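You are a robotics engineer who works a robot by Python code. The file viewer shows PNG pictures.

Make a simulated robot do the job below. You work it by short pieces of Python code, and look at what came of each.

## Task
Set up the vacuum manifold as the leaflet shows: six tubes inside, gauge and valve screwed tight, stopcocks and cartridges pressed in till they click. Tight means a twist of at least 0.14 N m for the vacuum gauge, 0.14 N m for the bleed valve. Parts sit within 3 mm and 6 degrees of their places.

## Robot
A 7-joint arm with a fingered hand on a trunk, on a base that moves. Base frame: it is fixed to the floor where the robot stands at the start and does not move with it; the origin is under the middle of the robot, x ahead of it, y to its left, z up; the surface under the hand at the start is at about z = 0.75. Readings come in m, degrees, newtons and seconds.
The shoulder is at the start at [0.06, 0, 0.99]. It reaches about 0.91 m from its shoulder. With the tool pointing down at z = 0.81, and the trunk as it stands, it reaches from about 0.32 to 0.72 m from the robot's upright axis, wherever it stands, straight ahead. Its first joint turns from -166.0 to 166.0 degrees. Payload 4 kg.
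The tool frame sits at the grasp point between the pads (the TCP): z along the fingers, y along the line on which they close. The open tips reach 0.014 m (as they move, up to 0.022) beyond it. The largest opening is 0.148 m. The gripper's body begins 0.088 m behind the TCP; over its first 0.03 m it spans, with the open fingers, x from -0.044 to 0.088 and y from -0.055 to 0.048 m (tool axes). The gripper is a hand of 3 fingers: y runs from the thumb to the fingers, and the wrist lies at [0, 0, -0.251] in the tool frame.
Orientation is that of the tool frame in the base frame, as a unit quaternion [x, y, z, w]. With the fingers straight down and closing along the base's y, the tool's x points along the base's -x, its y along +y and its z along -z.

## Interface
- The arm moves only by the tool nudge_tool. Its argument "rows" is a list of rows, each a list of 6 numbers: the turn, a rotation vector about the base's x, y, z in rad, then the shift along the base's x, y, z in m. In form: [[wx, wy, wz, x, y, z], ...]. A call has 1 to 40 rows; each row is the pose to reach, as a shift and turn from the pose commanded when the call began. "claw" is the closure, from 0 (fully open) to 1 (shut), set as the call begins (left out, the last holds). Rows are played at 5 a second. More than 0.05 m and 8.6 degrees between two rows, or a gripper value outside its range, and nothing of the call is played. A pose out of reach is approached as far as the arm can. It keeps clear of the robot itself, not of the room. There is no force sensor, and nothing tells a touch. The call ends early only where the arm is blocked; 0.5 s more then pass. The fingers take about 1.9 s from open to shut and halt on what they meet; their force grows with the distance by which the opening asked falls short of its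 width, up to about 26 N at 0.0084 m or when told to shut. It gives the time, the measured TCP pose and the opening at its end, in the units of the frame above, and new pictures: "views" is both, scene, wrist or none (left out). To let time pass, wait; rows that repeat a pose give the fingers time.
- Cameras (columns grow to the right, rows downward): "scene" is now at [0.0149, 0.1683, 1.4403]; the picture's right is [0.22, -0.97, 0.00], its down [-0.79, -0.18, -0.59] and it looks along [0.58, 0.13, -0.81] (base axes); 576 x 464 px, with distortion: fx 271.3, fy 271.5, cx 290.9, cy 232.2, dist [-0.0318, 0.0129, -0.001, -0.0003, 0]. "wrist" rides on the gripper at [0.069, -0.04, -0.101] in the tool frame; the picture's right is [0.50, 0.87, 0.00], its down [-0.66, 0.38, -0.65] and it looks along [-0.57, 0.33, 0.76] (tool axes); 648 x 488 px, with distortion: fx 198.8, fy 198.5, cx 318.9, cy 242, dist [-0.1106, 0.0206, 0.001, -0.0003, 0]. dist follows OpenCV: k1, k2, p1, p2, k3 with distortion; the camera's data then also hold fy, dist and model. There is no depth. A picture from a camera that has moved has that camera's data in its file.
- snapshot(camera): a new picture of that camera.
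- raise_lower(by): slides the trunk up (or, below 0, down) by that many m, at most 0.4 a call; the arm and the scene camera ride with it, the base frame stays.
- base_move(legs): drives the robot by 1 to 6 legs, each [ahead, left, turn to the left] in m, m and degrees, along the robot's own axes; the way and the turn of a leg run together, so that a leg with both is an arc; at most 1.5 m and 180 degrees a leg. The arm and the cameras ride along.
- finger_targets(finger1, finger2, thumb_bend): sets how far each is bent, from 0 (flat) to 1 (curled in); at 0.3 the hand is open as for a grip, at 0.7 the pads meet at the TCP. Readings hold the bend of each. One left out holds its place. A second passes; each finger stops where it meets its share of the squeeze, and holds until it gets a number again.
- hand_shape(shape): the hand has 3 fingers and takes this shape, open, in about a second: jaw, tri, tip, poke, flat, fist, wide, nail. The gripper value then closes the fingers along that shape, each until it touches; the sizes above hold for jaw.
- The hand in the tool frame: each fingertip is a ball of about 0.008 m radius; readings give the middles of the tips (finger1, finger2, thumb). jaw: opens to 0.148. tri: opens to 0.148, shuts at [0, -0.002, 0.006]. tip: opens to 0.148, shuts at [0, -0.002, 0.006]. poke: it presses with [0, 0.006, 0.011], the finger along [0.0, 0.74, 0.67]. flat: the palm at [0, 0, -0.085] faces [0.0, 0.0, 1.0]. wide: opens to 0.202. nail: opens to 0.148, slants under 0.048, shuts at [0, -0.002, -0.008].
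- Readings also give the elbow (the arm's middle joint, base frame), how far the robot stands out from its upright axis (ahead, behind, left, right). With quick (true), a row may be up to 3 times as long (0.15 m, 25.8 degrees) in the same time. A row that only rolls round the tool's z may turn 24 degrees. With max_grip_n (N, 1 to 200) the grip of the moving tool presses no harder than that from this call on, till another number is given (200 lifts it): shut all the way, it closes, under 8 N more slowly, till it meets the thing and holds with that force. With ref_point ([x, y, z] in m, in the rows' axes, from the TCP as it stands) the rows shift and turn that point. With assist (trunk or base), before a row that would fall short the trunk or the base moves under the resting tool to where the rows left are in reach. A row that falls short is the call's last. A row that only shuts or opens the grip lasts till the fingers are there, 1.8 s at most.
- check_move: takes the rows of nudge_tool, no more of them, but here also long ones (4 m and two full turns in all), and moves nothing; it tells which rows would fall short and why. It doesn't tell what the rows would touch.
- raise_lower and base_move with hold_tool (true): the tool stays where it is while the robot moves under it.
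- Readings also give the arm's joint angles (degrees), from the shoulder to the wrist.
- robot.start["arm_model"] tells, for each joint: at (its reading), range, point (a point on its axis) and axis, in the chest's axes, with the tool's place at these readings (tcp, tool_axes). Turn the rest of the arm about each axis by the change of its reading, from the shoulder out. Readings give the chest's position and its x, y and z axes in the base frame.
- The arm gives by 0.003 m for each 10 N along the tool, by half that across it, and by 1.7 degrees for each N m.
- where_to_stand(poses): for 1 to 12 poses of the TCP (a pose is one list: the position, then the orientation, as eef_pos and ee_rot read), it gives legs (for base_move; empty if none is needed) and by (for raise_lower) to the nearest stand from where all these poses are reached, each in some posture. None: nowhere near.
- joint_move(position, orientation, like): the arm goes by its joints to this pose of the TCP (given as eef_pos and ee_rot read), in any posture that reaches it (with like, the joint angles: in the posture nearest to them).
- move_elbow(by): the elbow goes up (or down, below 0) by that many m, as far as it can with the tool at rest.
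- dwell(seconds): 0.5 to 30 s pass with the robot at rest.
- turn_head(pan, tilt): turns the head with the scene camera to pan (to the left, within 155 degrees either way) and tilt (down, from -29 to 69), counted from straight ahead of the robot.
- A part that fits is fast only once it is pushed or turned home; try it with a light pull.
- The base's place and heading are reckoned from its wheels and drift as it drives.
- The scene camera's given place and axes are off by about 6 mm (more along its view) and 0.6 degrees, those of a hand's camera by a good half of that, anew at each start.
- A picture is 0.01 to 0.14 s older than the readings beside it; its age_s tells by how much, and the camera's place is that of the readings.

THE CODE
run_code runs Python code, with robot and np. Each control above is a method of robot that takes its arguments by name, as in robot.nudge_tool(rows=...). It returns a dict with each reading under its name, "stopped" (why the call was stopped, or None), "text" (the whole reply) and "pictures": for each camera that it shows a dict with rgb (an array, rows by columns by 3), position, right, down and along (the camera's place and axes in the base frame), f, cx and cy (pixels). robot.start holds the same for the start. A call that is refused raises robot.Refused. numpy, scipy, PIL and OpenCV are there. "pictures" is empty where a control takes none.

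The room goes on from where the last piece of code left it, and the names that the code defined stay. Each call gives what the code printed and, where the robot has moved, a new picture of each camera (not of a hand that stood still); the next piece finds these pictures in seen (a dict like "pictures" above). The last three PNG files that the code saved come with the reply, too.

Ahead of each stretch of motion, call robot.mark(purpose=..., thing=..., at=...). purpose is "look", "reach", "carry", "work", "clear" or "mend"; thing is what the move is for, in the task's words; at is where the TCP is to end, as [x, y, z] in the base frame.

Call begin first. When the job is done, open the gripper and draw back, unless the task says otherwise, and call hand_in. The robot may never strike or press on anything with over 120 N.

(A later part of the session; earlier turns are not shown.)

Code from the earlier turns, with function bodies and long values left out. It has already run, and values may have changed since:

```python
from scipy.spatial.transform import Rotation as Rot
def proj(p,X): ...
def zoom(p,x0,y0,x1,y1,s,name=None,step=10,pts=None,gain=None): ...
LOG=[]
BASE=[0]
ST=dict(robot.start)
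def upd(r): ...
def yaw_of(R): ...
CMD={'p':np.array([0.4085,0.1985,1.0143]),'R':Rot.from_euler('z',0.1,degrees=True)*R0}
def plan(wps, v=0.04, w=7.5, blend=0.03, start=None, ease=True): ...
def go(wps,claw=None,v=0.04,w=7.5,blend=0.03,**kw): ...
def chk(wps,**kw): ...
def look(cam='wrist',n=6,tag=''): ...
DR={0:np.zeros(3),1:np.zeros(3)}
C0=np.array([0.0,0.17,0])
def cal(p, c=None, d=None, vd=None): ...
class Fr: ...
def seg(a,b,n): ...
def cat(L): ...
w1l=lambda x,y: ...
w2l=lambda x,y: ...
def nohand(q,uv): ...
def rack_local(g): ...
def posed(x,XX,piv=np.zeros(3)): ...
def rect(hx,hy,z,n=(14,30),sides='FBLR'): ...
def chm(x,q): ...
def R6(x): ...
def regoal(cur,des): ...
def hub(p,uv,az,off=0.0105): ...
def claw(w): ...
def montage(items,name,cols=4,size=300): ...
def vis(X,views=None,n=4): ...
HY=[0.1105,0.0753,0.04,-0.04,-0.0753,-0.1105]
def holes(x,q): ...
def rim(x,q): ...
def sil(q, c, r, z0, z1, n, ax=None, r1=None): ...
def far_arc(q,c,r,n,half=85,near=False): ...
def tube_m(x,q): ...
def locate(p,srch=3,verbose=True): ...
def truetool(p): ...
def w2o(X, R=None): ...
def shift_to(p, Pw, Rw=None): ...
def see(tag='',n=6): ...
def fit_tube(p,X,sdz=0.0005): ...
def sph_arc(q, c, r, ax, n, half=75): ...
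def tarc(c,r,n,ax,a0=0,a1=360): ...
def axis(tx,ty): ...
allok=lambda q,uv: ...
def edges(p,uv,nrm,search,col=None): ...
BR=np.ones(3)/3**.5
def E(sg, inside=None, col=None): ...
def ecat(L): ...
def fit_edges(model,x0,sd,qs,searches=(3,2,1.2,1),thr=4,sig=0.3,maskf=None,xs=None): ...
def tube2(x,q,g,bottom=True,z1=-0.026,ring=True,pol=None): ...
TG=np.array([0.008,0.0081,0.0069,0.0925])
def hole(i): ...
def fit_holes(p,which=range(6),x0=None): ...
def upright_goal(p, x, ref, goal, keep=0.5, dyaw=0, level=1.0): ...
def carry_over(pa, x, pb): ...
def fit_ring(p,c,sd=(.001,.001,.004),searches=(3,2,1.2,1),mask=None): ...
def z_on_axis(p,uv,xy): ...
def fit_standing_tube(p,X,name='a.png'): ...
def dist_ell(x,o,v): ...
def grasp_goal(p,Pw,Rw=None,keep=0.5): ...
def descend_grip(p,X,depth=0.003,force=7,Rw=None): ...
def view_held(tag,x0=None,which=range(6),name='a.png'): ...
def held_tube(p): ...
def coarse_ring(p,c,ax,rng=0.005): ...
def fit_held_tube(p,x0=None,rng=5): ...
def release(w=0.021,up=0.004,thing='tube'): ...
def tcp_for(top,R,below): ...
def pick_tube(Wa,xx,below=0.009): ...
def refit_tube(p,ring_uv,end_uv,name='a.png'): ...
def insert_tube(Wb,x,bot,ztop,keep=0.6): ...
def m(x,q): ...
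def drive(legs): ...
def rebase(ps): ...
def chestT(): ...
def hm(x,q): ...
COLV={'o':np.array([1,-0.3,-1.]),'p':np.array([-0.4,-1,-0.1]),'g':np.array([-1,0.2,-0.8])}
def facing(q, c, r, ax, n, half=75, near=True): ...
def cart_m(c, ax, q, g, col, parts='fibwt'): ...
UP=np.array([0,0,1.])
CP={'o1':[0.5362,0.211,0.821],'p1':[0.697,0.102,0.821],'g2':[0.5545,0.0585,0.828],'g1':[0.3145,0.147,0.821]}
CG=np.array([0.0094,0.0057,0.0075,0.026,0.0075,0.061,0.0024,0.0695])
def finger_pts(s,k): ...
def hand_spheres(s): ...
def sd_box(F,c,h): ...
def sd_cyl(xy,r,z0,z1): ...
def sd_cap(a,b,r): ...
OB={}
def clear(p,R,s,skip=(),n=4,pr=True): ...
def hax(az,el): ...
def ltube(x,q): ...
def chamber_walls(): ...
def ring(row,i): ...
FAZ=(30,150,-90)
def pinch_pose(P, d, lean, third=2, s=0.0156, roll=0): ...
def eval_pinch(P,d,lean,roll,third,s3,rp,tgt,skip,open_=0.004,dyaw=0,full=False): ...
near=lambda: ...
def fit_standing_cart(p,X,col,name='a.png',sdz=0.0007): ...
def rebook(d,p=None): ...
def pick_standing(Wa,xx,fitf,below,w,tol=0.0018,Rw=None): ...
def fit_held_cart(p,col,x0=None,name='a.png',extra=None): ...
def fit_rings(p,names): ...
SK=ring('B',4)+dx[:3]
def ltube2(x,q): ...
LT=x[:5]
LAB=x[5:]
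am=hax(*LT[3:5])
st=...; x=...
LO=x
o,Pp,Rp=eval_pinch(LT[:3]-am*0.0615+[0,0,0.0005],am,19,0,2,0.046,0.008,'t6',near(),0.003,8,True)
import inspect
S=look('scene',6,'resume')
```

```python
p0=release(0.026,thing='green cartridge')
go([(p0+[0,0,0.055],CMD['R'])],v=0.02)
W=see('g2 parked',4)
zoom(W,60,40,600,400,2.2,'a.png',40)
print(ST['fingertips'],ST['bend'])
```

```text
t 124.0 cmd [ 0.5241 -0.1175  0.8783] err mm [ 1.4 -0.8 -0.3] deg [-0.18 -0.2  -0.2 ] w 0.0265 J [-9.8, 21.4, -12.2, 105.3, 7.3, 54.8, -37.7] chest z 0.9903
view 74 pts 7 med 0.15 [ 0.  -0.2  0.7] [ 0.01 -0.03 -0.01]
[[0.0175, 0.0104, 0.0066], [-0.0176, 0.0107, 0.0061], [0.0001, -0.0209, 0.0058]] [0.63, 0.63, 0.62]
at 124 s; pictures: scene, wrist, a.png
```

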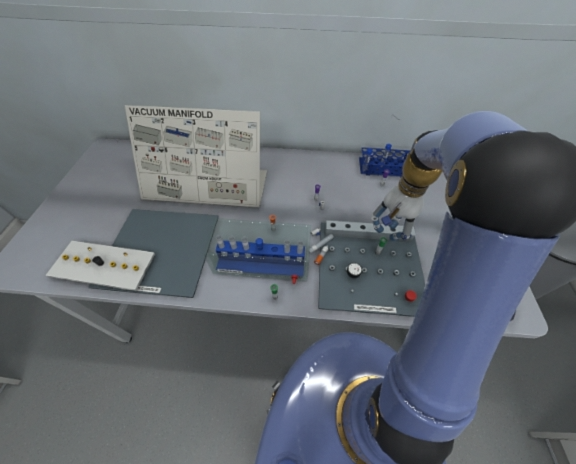

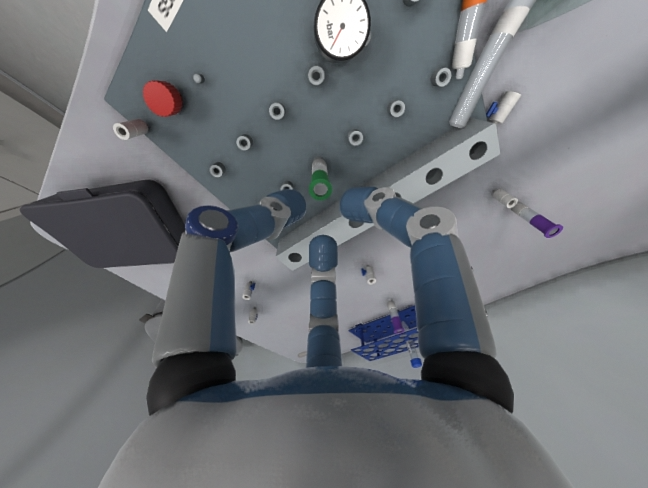

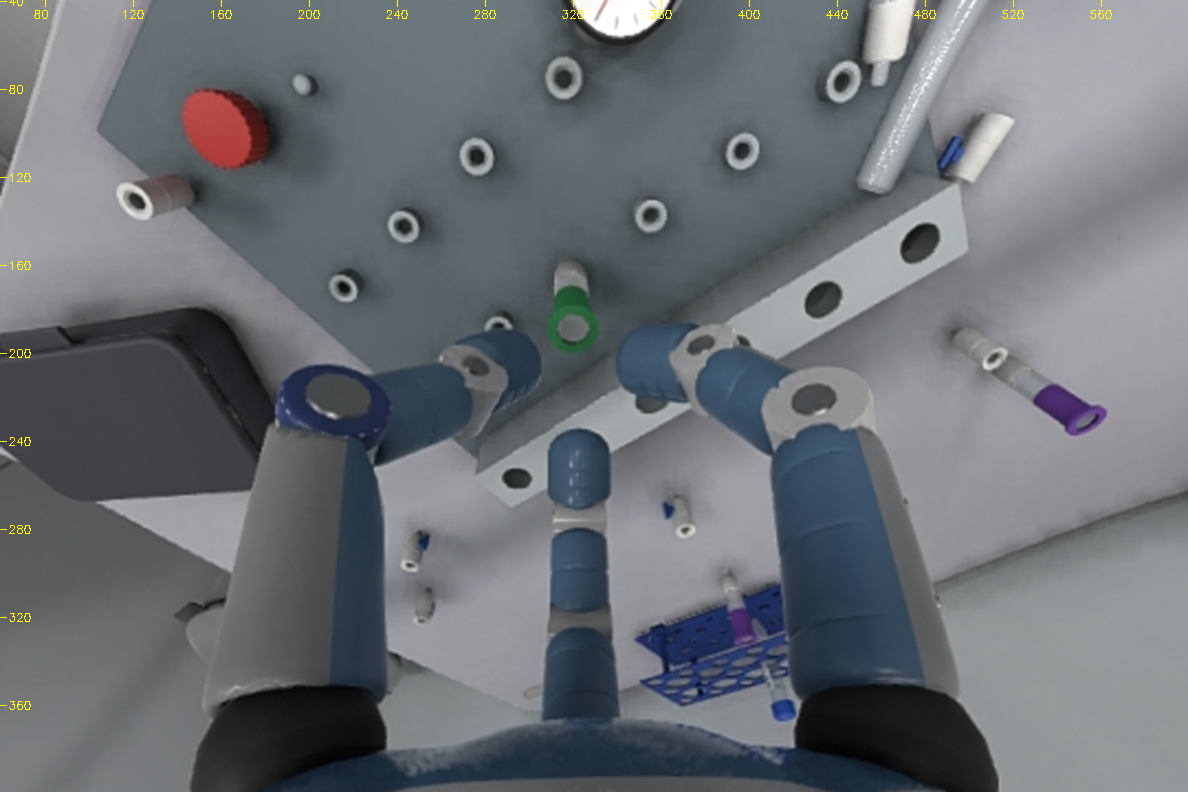

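```python
OB['g2']=sd_cyl(np.array([0.5226,-0.1175]),0.0095,0.76,0.831)
def o2w(X,R=None):
    d=DR.get(BASE[0],np.zeros(3)); Z=Rot.from_rotvec([0,0,d[2]]); Y=Z.apply(np.array(X,float)-C0)+C0+[d[0],d[1],0]
    return Y if R is None else (Y,Z*R)
def sweep(wps,s,skip=(),n=4,**kw):
    ps=plan(wps,v=0.006,w=2,ease=False,**kw); best={}
    for i,(p,R) in enumerate(ps):
        for d,k,nm in clear(*o2w(p,R),s,skip,pr=False):
            if k not in best or d<best[k][0]: best[k]=(d,k,nm,round(i/len(ps),2))
    print(sorted(best.values())[:n])
def bend(r): return float(0.3+0.4*(0.082-r)/0.074)
am=hax(*LT[3:5])
for l,lean,dy in((0.0615,19,8),(0.063,19,10),(0.058,19,8),(0.055,22,8)):
    P=LT[:3]-am*l
    out,p,R=eval_pinch(P,am,lean,0,2,0.046,0.008,'t6',[],0.004,dy,True); print(l,lean,dy,out[:6],p.round(4),round(yaw_of(R),1))
print(Pp,yaw_of(Rp),DR[BASE[0]])
ph,Rh=w2o(Pp+[0,0,0.045],Rp)
wps=[(ph+[0,0,0.04],Rh),(ph,Rh)]
sweep(wps,[0.022,0.022,0.046]); print(chk(wps))
```

```text
0.0615 19 8 [(1.85, 'tray', 'f2tip'), (2.39, 't6', 'thtip'), (3.86, 'ringB1', 'f2tip'), (4.09, 'orange2tip', 'f2tip'), (5.63, 'chamber', 'thmid'), (5.71, 'block', 'f1mid')] [0.5228 0.0462 0.7751] -120.6
0.063 19 10 [(1.85, 'tray', 'f1tip'), (3.12, 't6', 'thtip'), (5.52, 'ringB1', 'f2tip'), (6.2, 'lyingSC', 'f1tip'), (6.22, 'block', 'f1mid'), (6.26, 'orange2tip', 'f2tip')] [0.5239 0.0451 0.7751] -118.6
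0.058 19 8 [(0.6, 'orange2tip', 'f2tip'), (1.48, 'ringB1', 'f2tip'), (1.83, 'tray', 'f2tip'), (2.39, 't6', 'thtip'), (3.07, 'chamber', 'thmid'), (6.53, 'lyingSC', 'f1tip')] [0.5201 0.0484 0.7751] -120.6
0.055 22 8 [(-2.45, 'orange2tip', 'f2tip'), (-0.14, 'ringB1', 'f2tip'), (1.64, 'tray', 'f2tip'), (3.36, 'chamber', 'thmid'), (4.82, 't6', 'thtip'), (5.63, 'orange2', 'f2tip')] [0.5181 0.05   0.7753] -120.6
[0.5227874  0.0461727  0.77556147] -120.6183934180772 [-0.00164082 -0.00198234  0.00205298]
[(7.8, 'chamber', 'thmid', 0.97), (16.6, 'block', 'f1tip', 0.97), (30.4, 'g2', 'f2tip', 0.11), (31.6, 't6', 'f2tip', 0.97)]
every row is in reach
fingertips at the last pose, as now bent (base frame): [[0.54, 0.057, 0.812], [0.523, 0.026, 0.811], [0.506, 0.057, 0.822]]
at 124 s; pictures: scene, wrist
```

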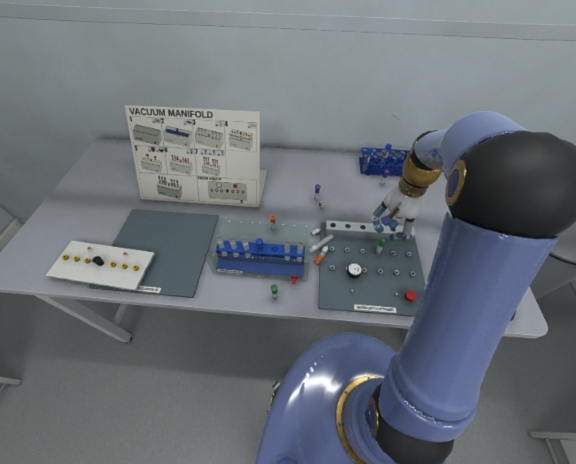

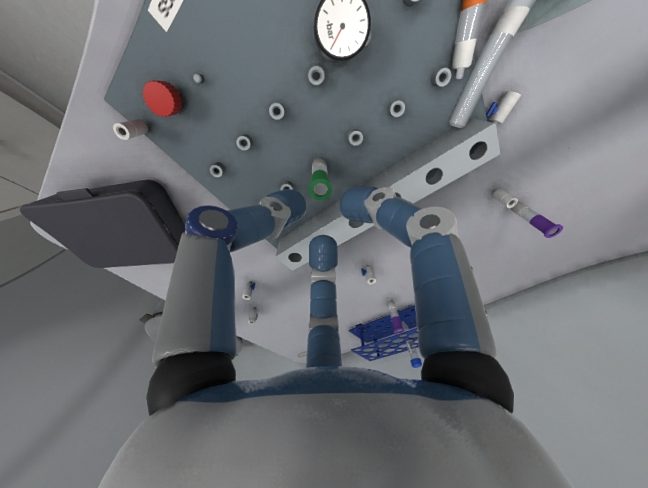

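```python
out,Pp,Rp=eval_pinch(LT[:3]-am*0.0625,am,19,0,2,0.046,0.008,'t6',[],0.004,9,True); Pp=Pp+[0,0,0.0013]; print(out[:6])
ph,Rh=w2o(Pp+[0,0,0.022],Rp)
robot.mark(purpose='mend',thing='tube',at=ph.tolist())
r=robot.finger_targets(finger1=bend(0.0225),finger2=bend(0.0225),thumb_bend=bend(0.046)); upd(r); print(r['fingertips'],r['bend'])
wps=[(ph+[0.004,-0.004,0.05],Rh),(ph,Rh,0.02)]
sweep(wps,[0.0225,0.0225,0.046])
go(wps,v=0.035)
W=see('hover tube',6); print(ST['fingertips'])
q=cal(W); tp,tR=truetool(W); print('true',tp.round(4),'goal',Pp.round(4),np.degrees((tR*Rp.inv()).as_rotvec()).round(2))
zoom(W,180,40,470,330,4,'a.png',20,pts=proj(q,ltube2(np.r_[LT,0.010,0.022],q)[0]))
```

```text
[(1.85, 'tray', 'f1tip'), (2.74, 't6', 'thtip'), (4.91, 'ringB1', 'f2tip'), (5.43, 'orange2tip', 'f2tip'), (5.79, 'block', 'f1mid'), (6.29, 'lyingSC', 'f1tip')]
[[0.0187, 0.0111, 0.0061], [-0.0199, 0.012, 0.0054], [0.0, -0.0474, 0.0066]] [0.62, 0.62, 0.5]
[(6.3, 'block', 'f1tip', 0.97), (7.2, 'chamber', 'thmid', 0.97), (12.5, 't6', 'f2tip', 0.97), (15.9, 'ringB1', 'f2tip', 0.97)]
t 127.8 cmd [0.5249 0.0464 0.7984] err mm [ 0.7 -1.4  0.3] deg [-0.05  0.22  0.02] w 0.0461 J [-25.6, 42.7, -16.4, 88.7, 25.6, 67.2, 27.8] chest z 0.9897
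view 75 pts 7 med 0.27 [-0.2  0.6  0.4] [ 0.01 -0.02 -0.06]
[[0.0187, 0.0111, 0.0061], [-0.0199, 0.012, 0.0054], [0.0, -0.0474, 0.0066]]
true [0.5242 0.0444 0.7985] goal [0.5235 0.0455 0.7764] [0.01 0.1  0.08]
at 128 s; pictures: scene, wrist, a.png
```

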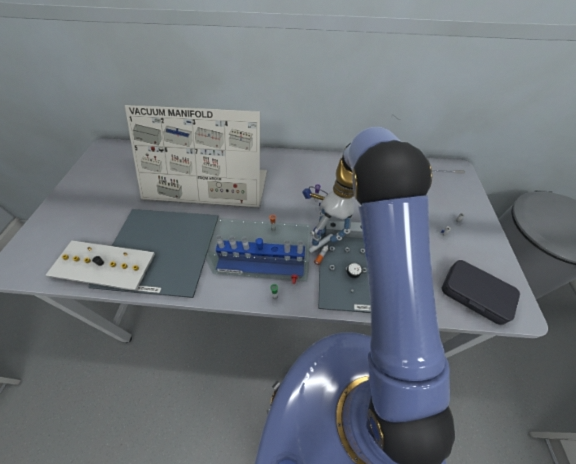

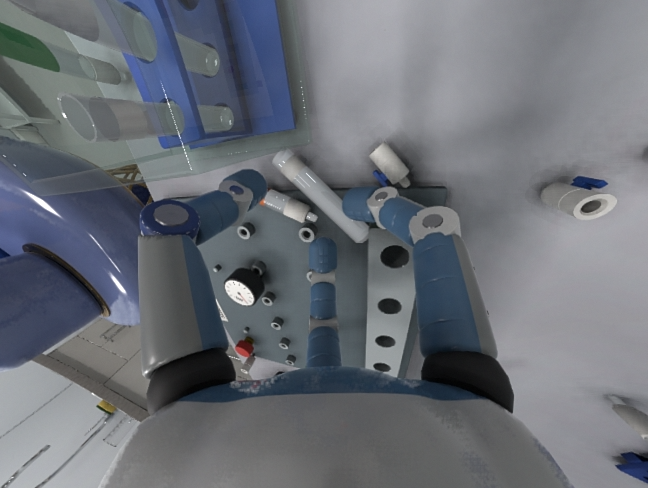

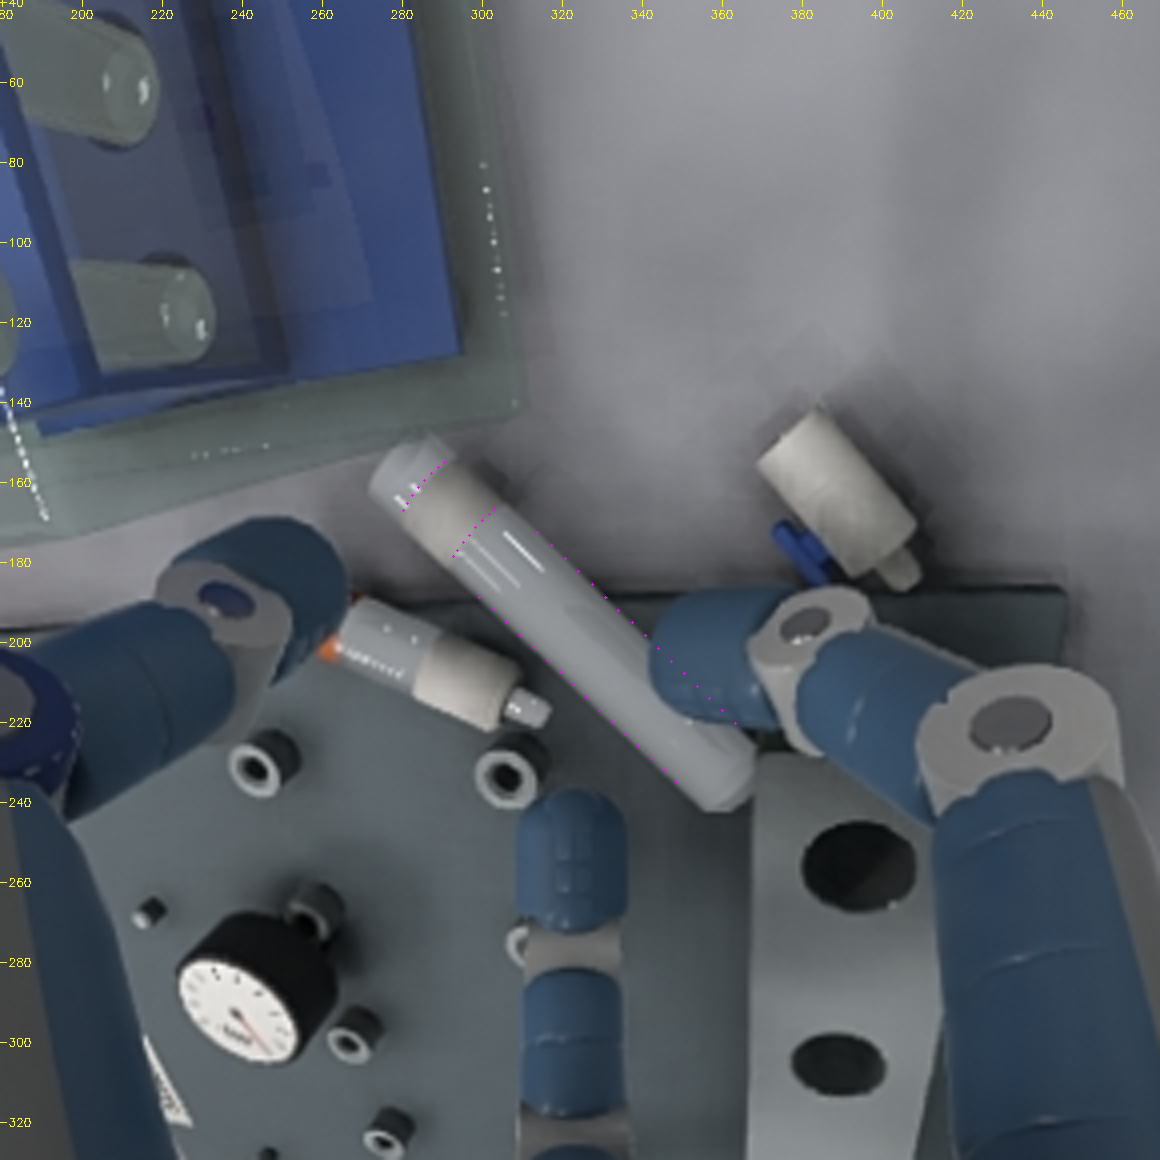

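```python
pc,R=grasp_goal(W,Pp,Rp,keep=0.5); print(pc,CMD['p'])
robot.mark(purpose='mend',thing='tube',at=pc.tolist())
go([(pc+[0,0,0.008],R),(pc,R,0.004)],v=0.008,blend=0.003)
W2=see('at tube',6); print(ST['fingertips'])
q=cal(W2); tp,tR=truetool(W2); print('true',tp.round(4),'goal',Pp.round(4),np.degrees((tR*Rp.inv()).as_rotvec()).round(2))
def fit_lying_tube(p,x0,name='a.png'):
    q=cal(p); x,sd,st=fit_edges(ltube2,np.r_[x0[:5],0.0105,0.0225],[.002,.002,.0002,2,.2,.0002,.0002],[q],searches=(3,2,1.2,1),maskf=nohand,thr=3)
    print('lying',x.round(4),st); return x
x=fit_lying_tube(W2,LT)
T=tR.apply(np.array(ST['fingertips']))+tp; n_=np.cross(UP,hax(*x[3:5])); print('tips lateral',((T-x[:3])@n_*1000).round(1),'along',((T-x[:3])@hax(*x[3:5])*1000).round(1),'z',T[:,2].round(4))
zoom(W2,200,80,440,320,4,'a.png',20,pts=proj(q,ltube2(x,q)[0]))
```

```text
[0.52456472 0.04689516 0.77627856] [0.52490862 0.04636991 0.79836452]
t 129.0 cmd [0.5246 0.0469 0.7763] err mm [ 1.8 -1.7  0.8] deg [-0.04  0.32  0.09] w 0.0456 J [-25.2, 44.7, -15.8, 89.2, 26.2, 64.7, 27.0] chest z 0.9897
view 76 pts 6 med 0.34 [0.3 0.  0.4] [-0.01 -0.02 -0.04]
[[0.0187, 0.0111, 0.0061], [-0.0202, 0.0108, 0.006], [0.0, -0.0474, 0.0066]]
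true [0.5241 0.0447 0.7768] goal [0.5235 0.0455 0.7764] [ 0.07  0.13 -0.02]
lying [ 4.788000e-01  8.250000e-02  7.669000e-01  1.411181e+02 -2.382000e-01
  1.070000e-02  2.230000e-02] [(31, 0.1)]
tips lateral [-18.9  19.6   8.5] along [-64.4 -70.4 -12.7] z [0.7674 0.7676 0.7859]
at 129 s; pictures: scene, wrist, a.png
```

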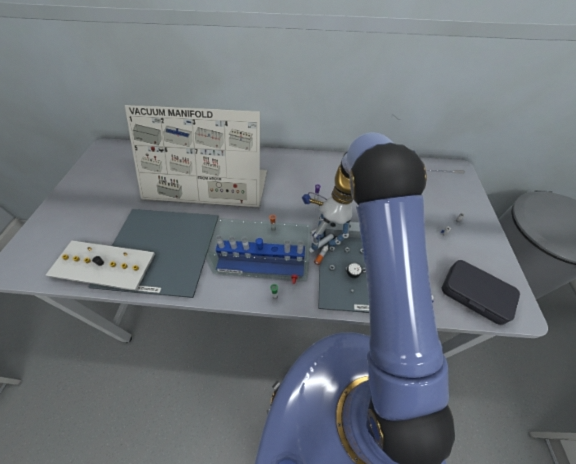

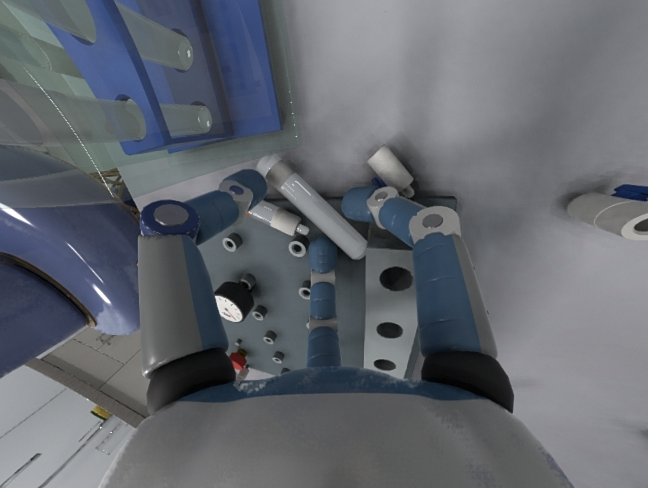

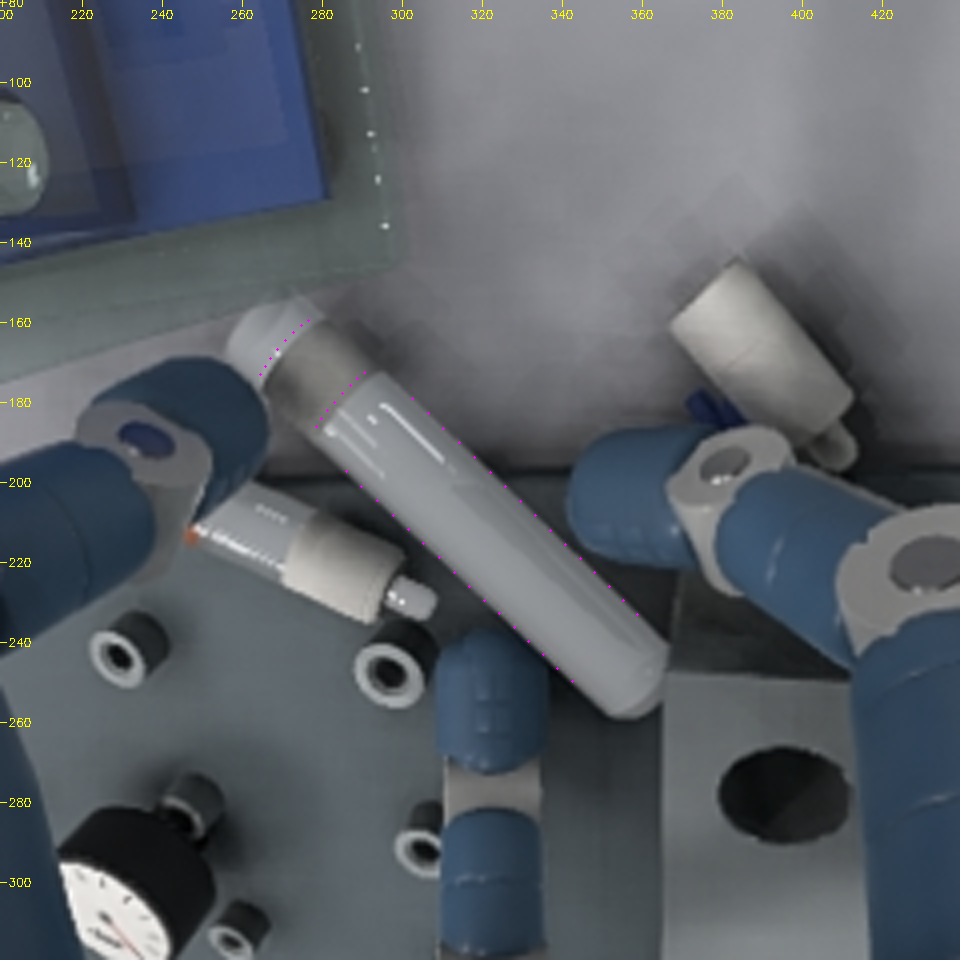

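```python
robot.mark(purpose='mend',thing='tube',at=(CMD['p']+[0,0,0.012]).tolist())
r=robot.finger_targets(finger1=bend(0.0145),finger2=bend(0.0145)); upd(r); print(r['fingertips'],r['bend'],r['text'][:300])
W3_=see('pinched',4); x=fit_lying_tube(W3_,x)
zoom(W3_,200,80,440,320,4,'a.png',20,pts=proj(cal(W3_),ltube2(x,cal(W3_))[0]))
tp,tR=truetool(W3_); T=tR.apply(np.array(ST['fingertips']))+tp; n_=np.cross(UP,hax(*x[3:5])); print('tips lateral',((T-x[:3])@n_*1000).round(1),'along',((T-x[:3])@hax(*x[3:5])*1000).round(1),'z',T[:,2].round(4))
```

```text
[[0.0112, 0.0086, 0.0033], [-0.0147, 0.007, 0.0076], [0.0, -0.0474, 0.0066]] [0.67, 0.65, 0.5] t: 130.1
eef_pos: [0.5263, 0.0454, 0.7771]
ee_rot: [0.853, 0.496, -0.084, -0.142]
width: 0.0412
shape: fingers
bend: [0.67, 0.65, 0.5]
fingertips: [[0.0112, 0.0086, 0.0033], [-0.0147, 0.007, 0.0076], [0.0, -0.0474, 0.0066]]
joint angles: [-25.3, 44.7, -15.8, 89.2, 26.2, 64.6, 27.0]
elbow: [0.3359, -
view 77 pts 6 med 0.32 [0.3 0.  0.4] [-0.01 -0.03 -0.04]
lying [ 4.765000e-01  8.050000e-02  7.670000e-01  1.435951e+02 -2.662000e-01
  1.060000e-02  2.240000e-02] [(21, 0.11)]
tips lateral [-11.5  14.6   6. ] along [-65.1 -65.2 -12.8] z [0.7708 0.7673 0.7859]
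at 130 s; pictures: scene, wrist, a.png
```

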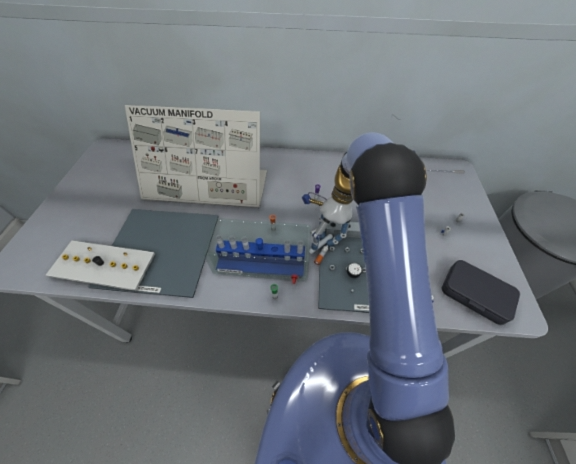

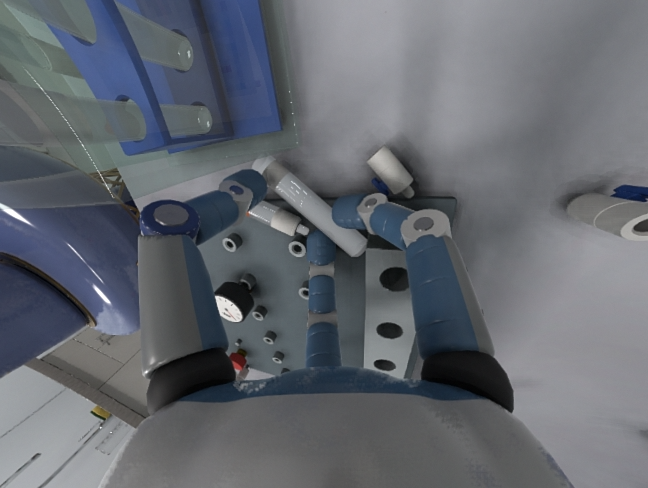

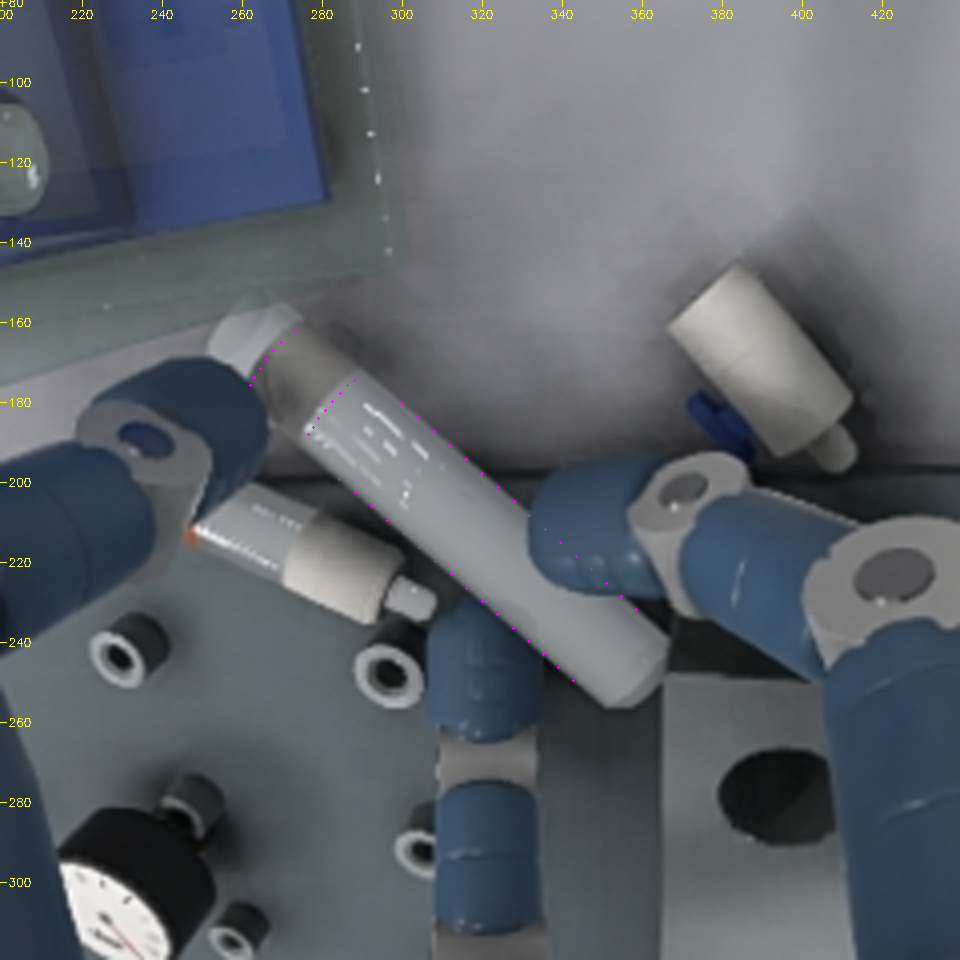

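```python
go([(CMD['p']+[0,0,0.008],CMD['R'])],v=0.004)
W4=see('lifted',4); print(ST['fingertips'])
q=cal(W4); tp,tR=truetool(W4); T=tR.apply(np.array(ST['fingertips']))+tp; print(T.round(4))
def fit_pinched(p,x0,name='a.png',l=None):
    q=cal(p); tp,tR=truetool(p); T=tR.apply(np.array(p['tips']))+tp; M=(T[0]+T[1])/2
    # parameters: pinch point (3), az, el, distance pinch->mouth
    def xx(y): return np.r_[y[:3]+hax(y[3],y[4])*y[5],y[3],y[4],0.0106,0.0224]
    y,sd,st=fit_edges(lambda y,q:ltube2(xx(y),q),np.r_[M,x0],[.0007,.0007,.0007,3,3,.002],[q],searches=(4,2.5,1.2,1),maskf=nohand,thr=3)
    print('pinched',y.round(4),sd.round(4),st,'off mid',((y[:3]-M)*1000).round(1)); zoom(p,200,80,440,320,4,name,20,pts=proj(q,ltube2(xx(y),q)[0])); return y
y=fit_pinched(W4,[143.6,-2,0.065])
```

```text
t 131.1 cmd [0.5246 0.0469 0.7843] err mm [ 0.5 -0.1  2.7] deg [-0.08  0.17  0.09] w 0.0427 J [-25.4, 43.9, -15.9, 88.8, 25.9, 65.8, 27.5] chest z 0.9897
view 78 pts 7 med 0.45 [ 0.4 -0.6 -0.7] [ 0.03 -0.06 -0.02]
[[0.0116, 0.0097, 0.0039], [-0.0147, 0.007, 0.0076], [0.0, -0.0474, 0.0066]]
[[0.5375 0.0521 0.7796]
 [0.5213 0.031  0.7771]
 [0.4841 0.0691 0.7956]]
pinched [ 5.292000e-01  4.170000e-02  7.780000e-01  1.425084e+02 -5.502800e+00
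  6.710000e-02] [6.000e-04 5.000e-04 6.000e-04 7.008e-01 1.159e+00 7.000e-04] [(16, 0.1)] off mid [-0.2  0.1 -0.3]
at 131 s; pictures: scene, wrist, a.png
```

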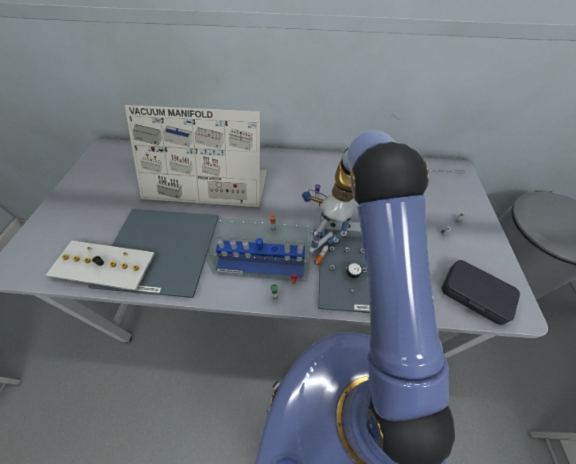

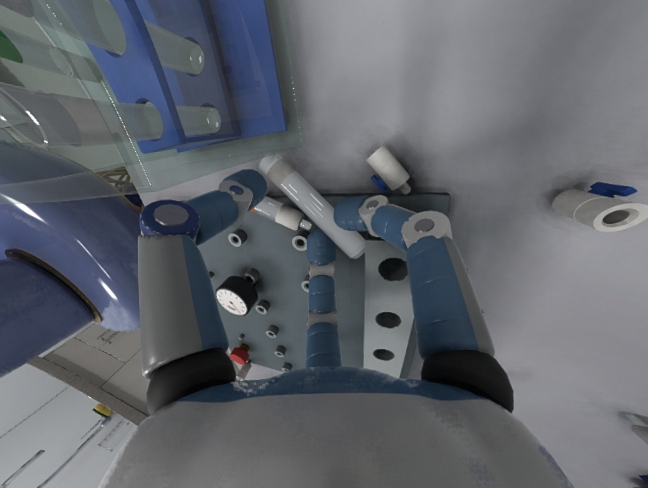

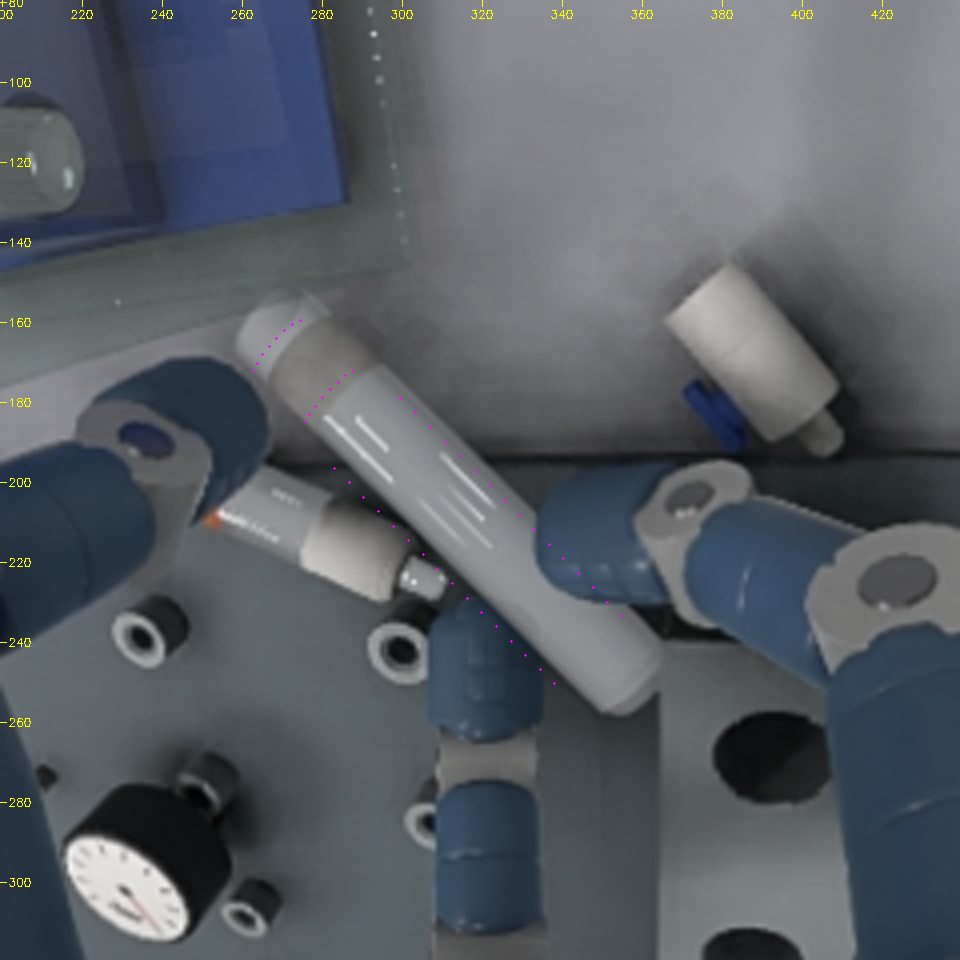

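```python
def fit_pinched(p,x0,name='a.png',off=(0.0018,0,0.002),sdp=0.001):
    q=cal(p); tp,tR=truetool(p); T=tR.apply(np.array(p['tips']))+tp; M=(T[0]+T[1])/2; M0=M+tR.apply(off)
    def xx(y): return np.r_[y[:3]+hax(y[3],y[4])*y[5],y[3],y[4],0.0106,0.0224]
    y,sd,st=fit_edges(lambda y,q:ltube2(xx(y),q),np.r_[M0,x0],[sdp,sdp,sdp,3,3,.001],[q],searches=(4,2.5,1.2,1),maskf=nohand,thr=3)
    print('pinched',y.round(4),sd.round(4),st,'off mid (tool)',(tR.inv().apply(y[:3]-M)*1000).round(1),'axis in tool',tR.inv().apply(hax(y[3],y[4])).round(3)); zoom(p,200,80,440,320,4,name,20,pts=proj(q,ltube2(xx(y),q)[0])); return y
y=fit_pinched(W4,[143.6,-1,0.065])
tp,tR=truetool(W4); PIN=dict(P=tR.inv().apply(y[:3]-tp),a=tR.inv().apply(hax(y[3],y[4])))
LF=Fr(0.291,0.654,4.6)
OB['lid']=sd_box(LF,np.array([0,0,0.764]),np.array([0.061,0.136,0.013]))
OB['lmat']=lambda X:np.where((X[:,1]>0.37),X[:,2]-0.757,1)
OB['leaflet']=sd_box(Fr(0.65,0.49,8),np.array([0,0,0.88]),np.array([0.07,0.23,0.14]))
def lay_pose(P,az):
    dR=Rot.from_euler('z',az-y[3],degrees=True); R=dR*tR
    return np.array(P)-R.apply(PIN['P']),R
pl,Rl=lay_pose([0.44,0.465,0.7655],95); print(pl,yaw_of(Rl)); clear(pl,Rl,[0.0145,0.0145,0.046],skip=('t6',),n=6)
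plo,Rlo=w2o(pl,Rl)
c=CMD['p'].copy()
wps=[(c+[0,0,0.035],CMD['R'],0.012),(c+[0.012,0,0.125],CMD['R'],0.025),(np.r_[plo[:2]+[0,-0.02],0.905],Rlo),(plo+[0,0,0.02],Rlo,0.02)]
sweep(wps,[0.0145,0.0145,0.046],skip=('t6',),n=6); print(chk(wps))
S=look('scene',4); locate(S); zoom(S,20,150,330,330,3.5,'b.png',20,pts=proj(cal(S),np.r_[seg(pl+Rl.apply(PIN['P']-PIN['a']*0.025),pl+Rl.apply(PIN['P']+PIN['a']*0.065),20)[0],LF.w(np.concatenate([s[0] for s in rect(0.061,0.136,0.777)]))]))
```

```text
pinched [ 5.291000e-01  4.360000e-02  7.762000e-01  1.421356e+02 -4.918400e+00
  6.570000e-02] [6.0000e-04 6.0000e-04 7.0000e-04 9.8090e-01 1.7301e+00 7.0000e-04] [(22, 0.12)] off mid (tool) [ 1.6 -0.6  2.4] axis in tool [ 0.144 -0.905  0.4  ]
[0.4388524  0.46955484 0.77574813] -166.73691758251894
[(2.4, 'lmat', 'f1tip'), (8.4, 'table', 'f1tip'), (29.6, 'chamber', 'palm'), (49.5, 'leaflet', 'cam'), (58.4, 'lid', 'thtip'), (186.9, 'o1', 'palm')]
[(5.2, 'block', 'f1tip', 0.0), (6.4, 'chamber', 'thmid', 0.0), (14.4, 'orange2tip', 'f2tip', 0.0), (17.4, 'ringB1', 'f2tip', 0.0), (18.0, 'orange2', 'f2tip', 0.0), (21.4, 'tray', 'f2tip', 0.0)]
every row is in reach
fingertips at the last pose, as now bent (base frame): [[0.455, 0.464, 0.789], [0.428, 0.462, 0.787], [0.431, 0.515, 0.805]]
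view 79 pts 45 med 0.09 [-0.1  0.   0.3] [0.02 0.01 0.03]
at 131 s; pictures: scene, wrist, a.png, b.png
```

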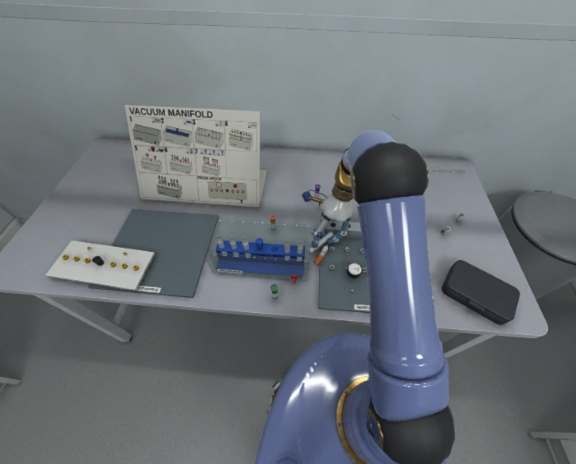

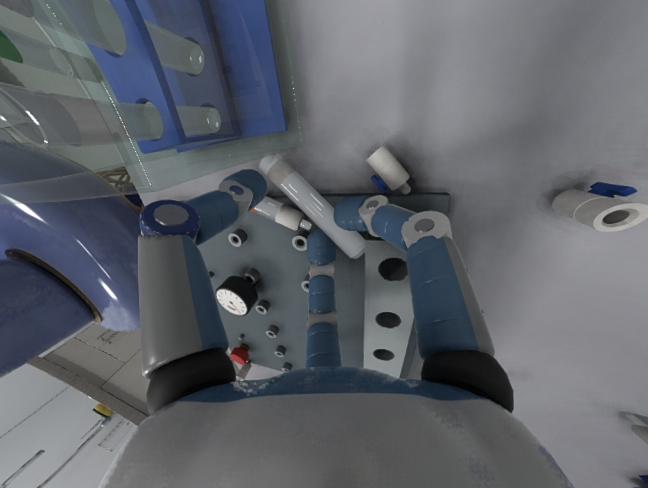

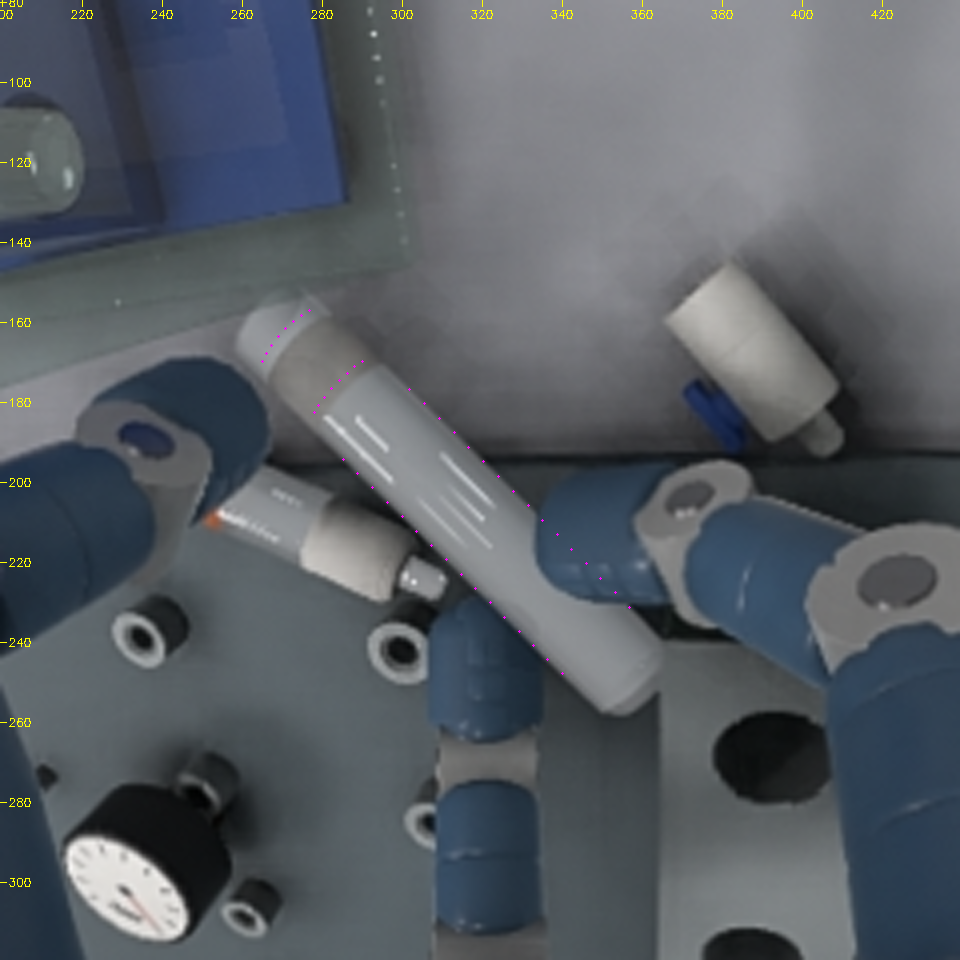

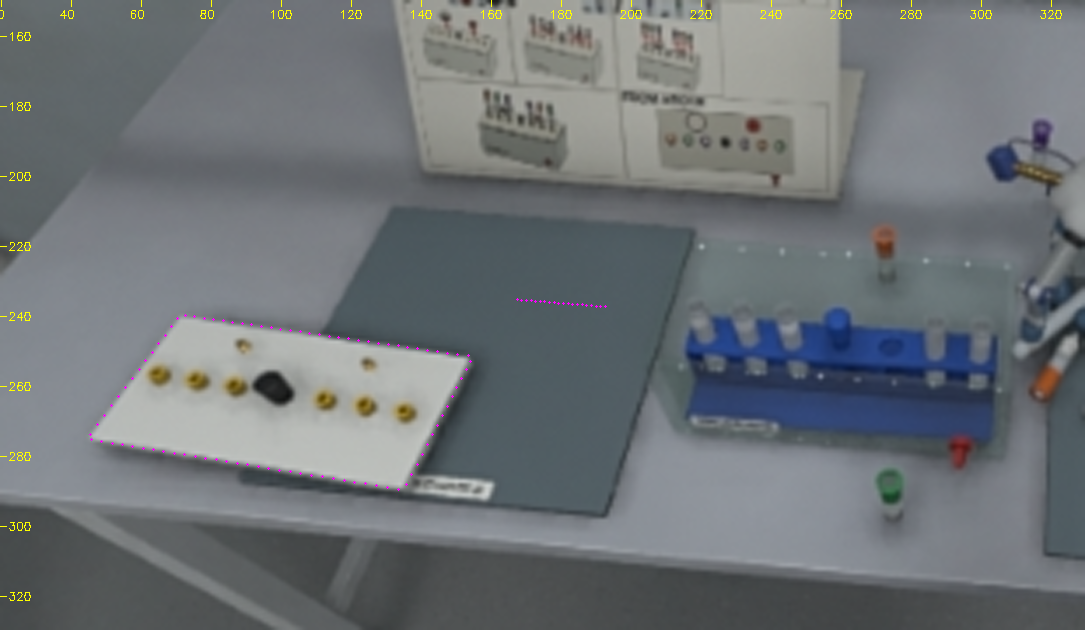

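```python
robot.mark(purpose='mend',thing='tube',at=plo.tolist())
go([(c+[0.002,-0.002,0.035],CMD['R'])],v=0.012)
W5=see('lifted2',4); print(ST['fingertips'])
y=fit_pinched(W5,y[3:])
```

```text
t 132.4 cmd [0.5266 0.0449 0.8193] err mm [ 1.  -0.8 -0.6] deg [-0.09  0.16  0.03] w 0.0404 J [-25.5, 40.8, -16.5, 87.8, 24.6, 69.5, 28.8] chest z 0.9897
view 80 pts 7 med 0.30 [ 0.3  0.6 -0.1] [ 0.02 -0.04 -0.01]
[[0.013, 0.0076, 0.006], [-0.0118, 0.0072, 0.0067], [0.0, -0.0474, 0.0066]]
pinched [ 5.300000e-01  4.370000e-02  8.092000e-01  1.398321e+02 -4.190600e+00
  6.670000e-02] [7.0000e-04 6.0000e-04 8.0000e-04 1.1764e+00 2.3854e+00 7.0000e-04] [(10, 0.13)] off mid (tool) [ 1.6 -1.3  1.8] axis in tool [ 0.181 -0.904  0.386]
at 132 s; pictures: scene, wrist, a.png
```

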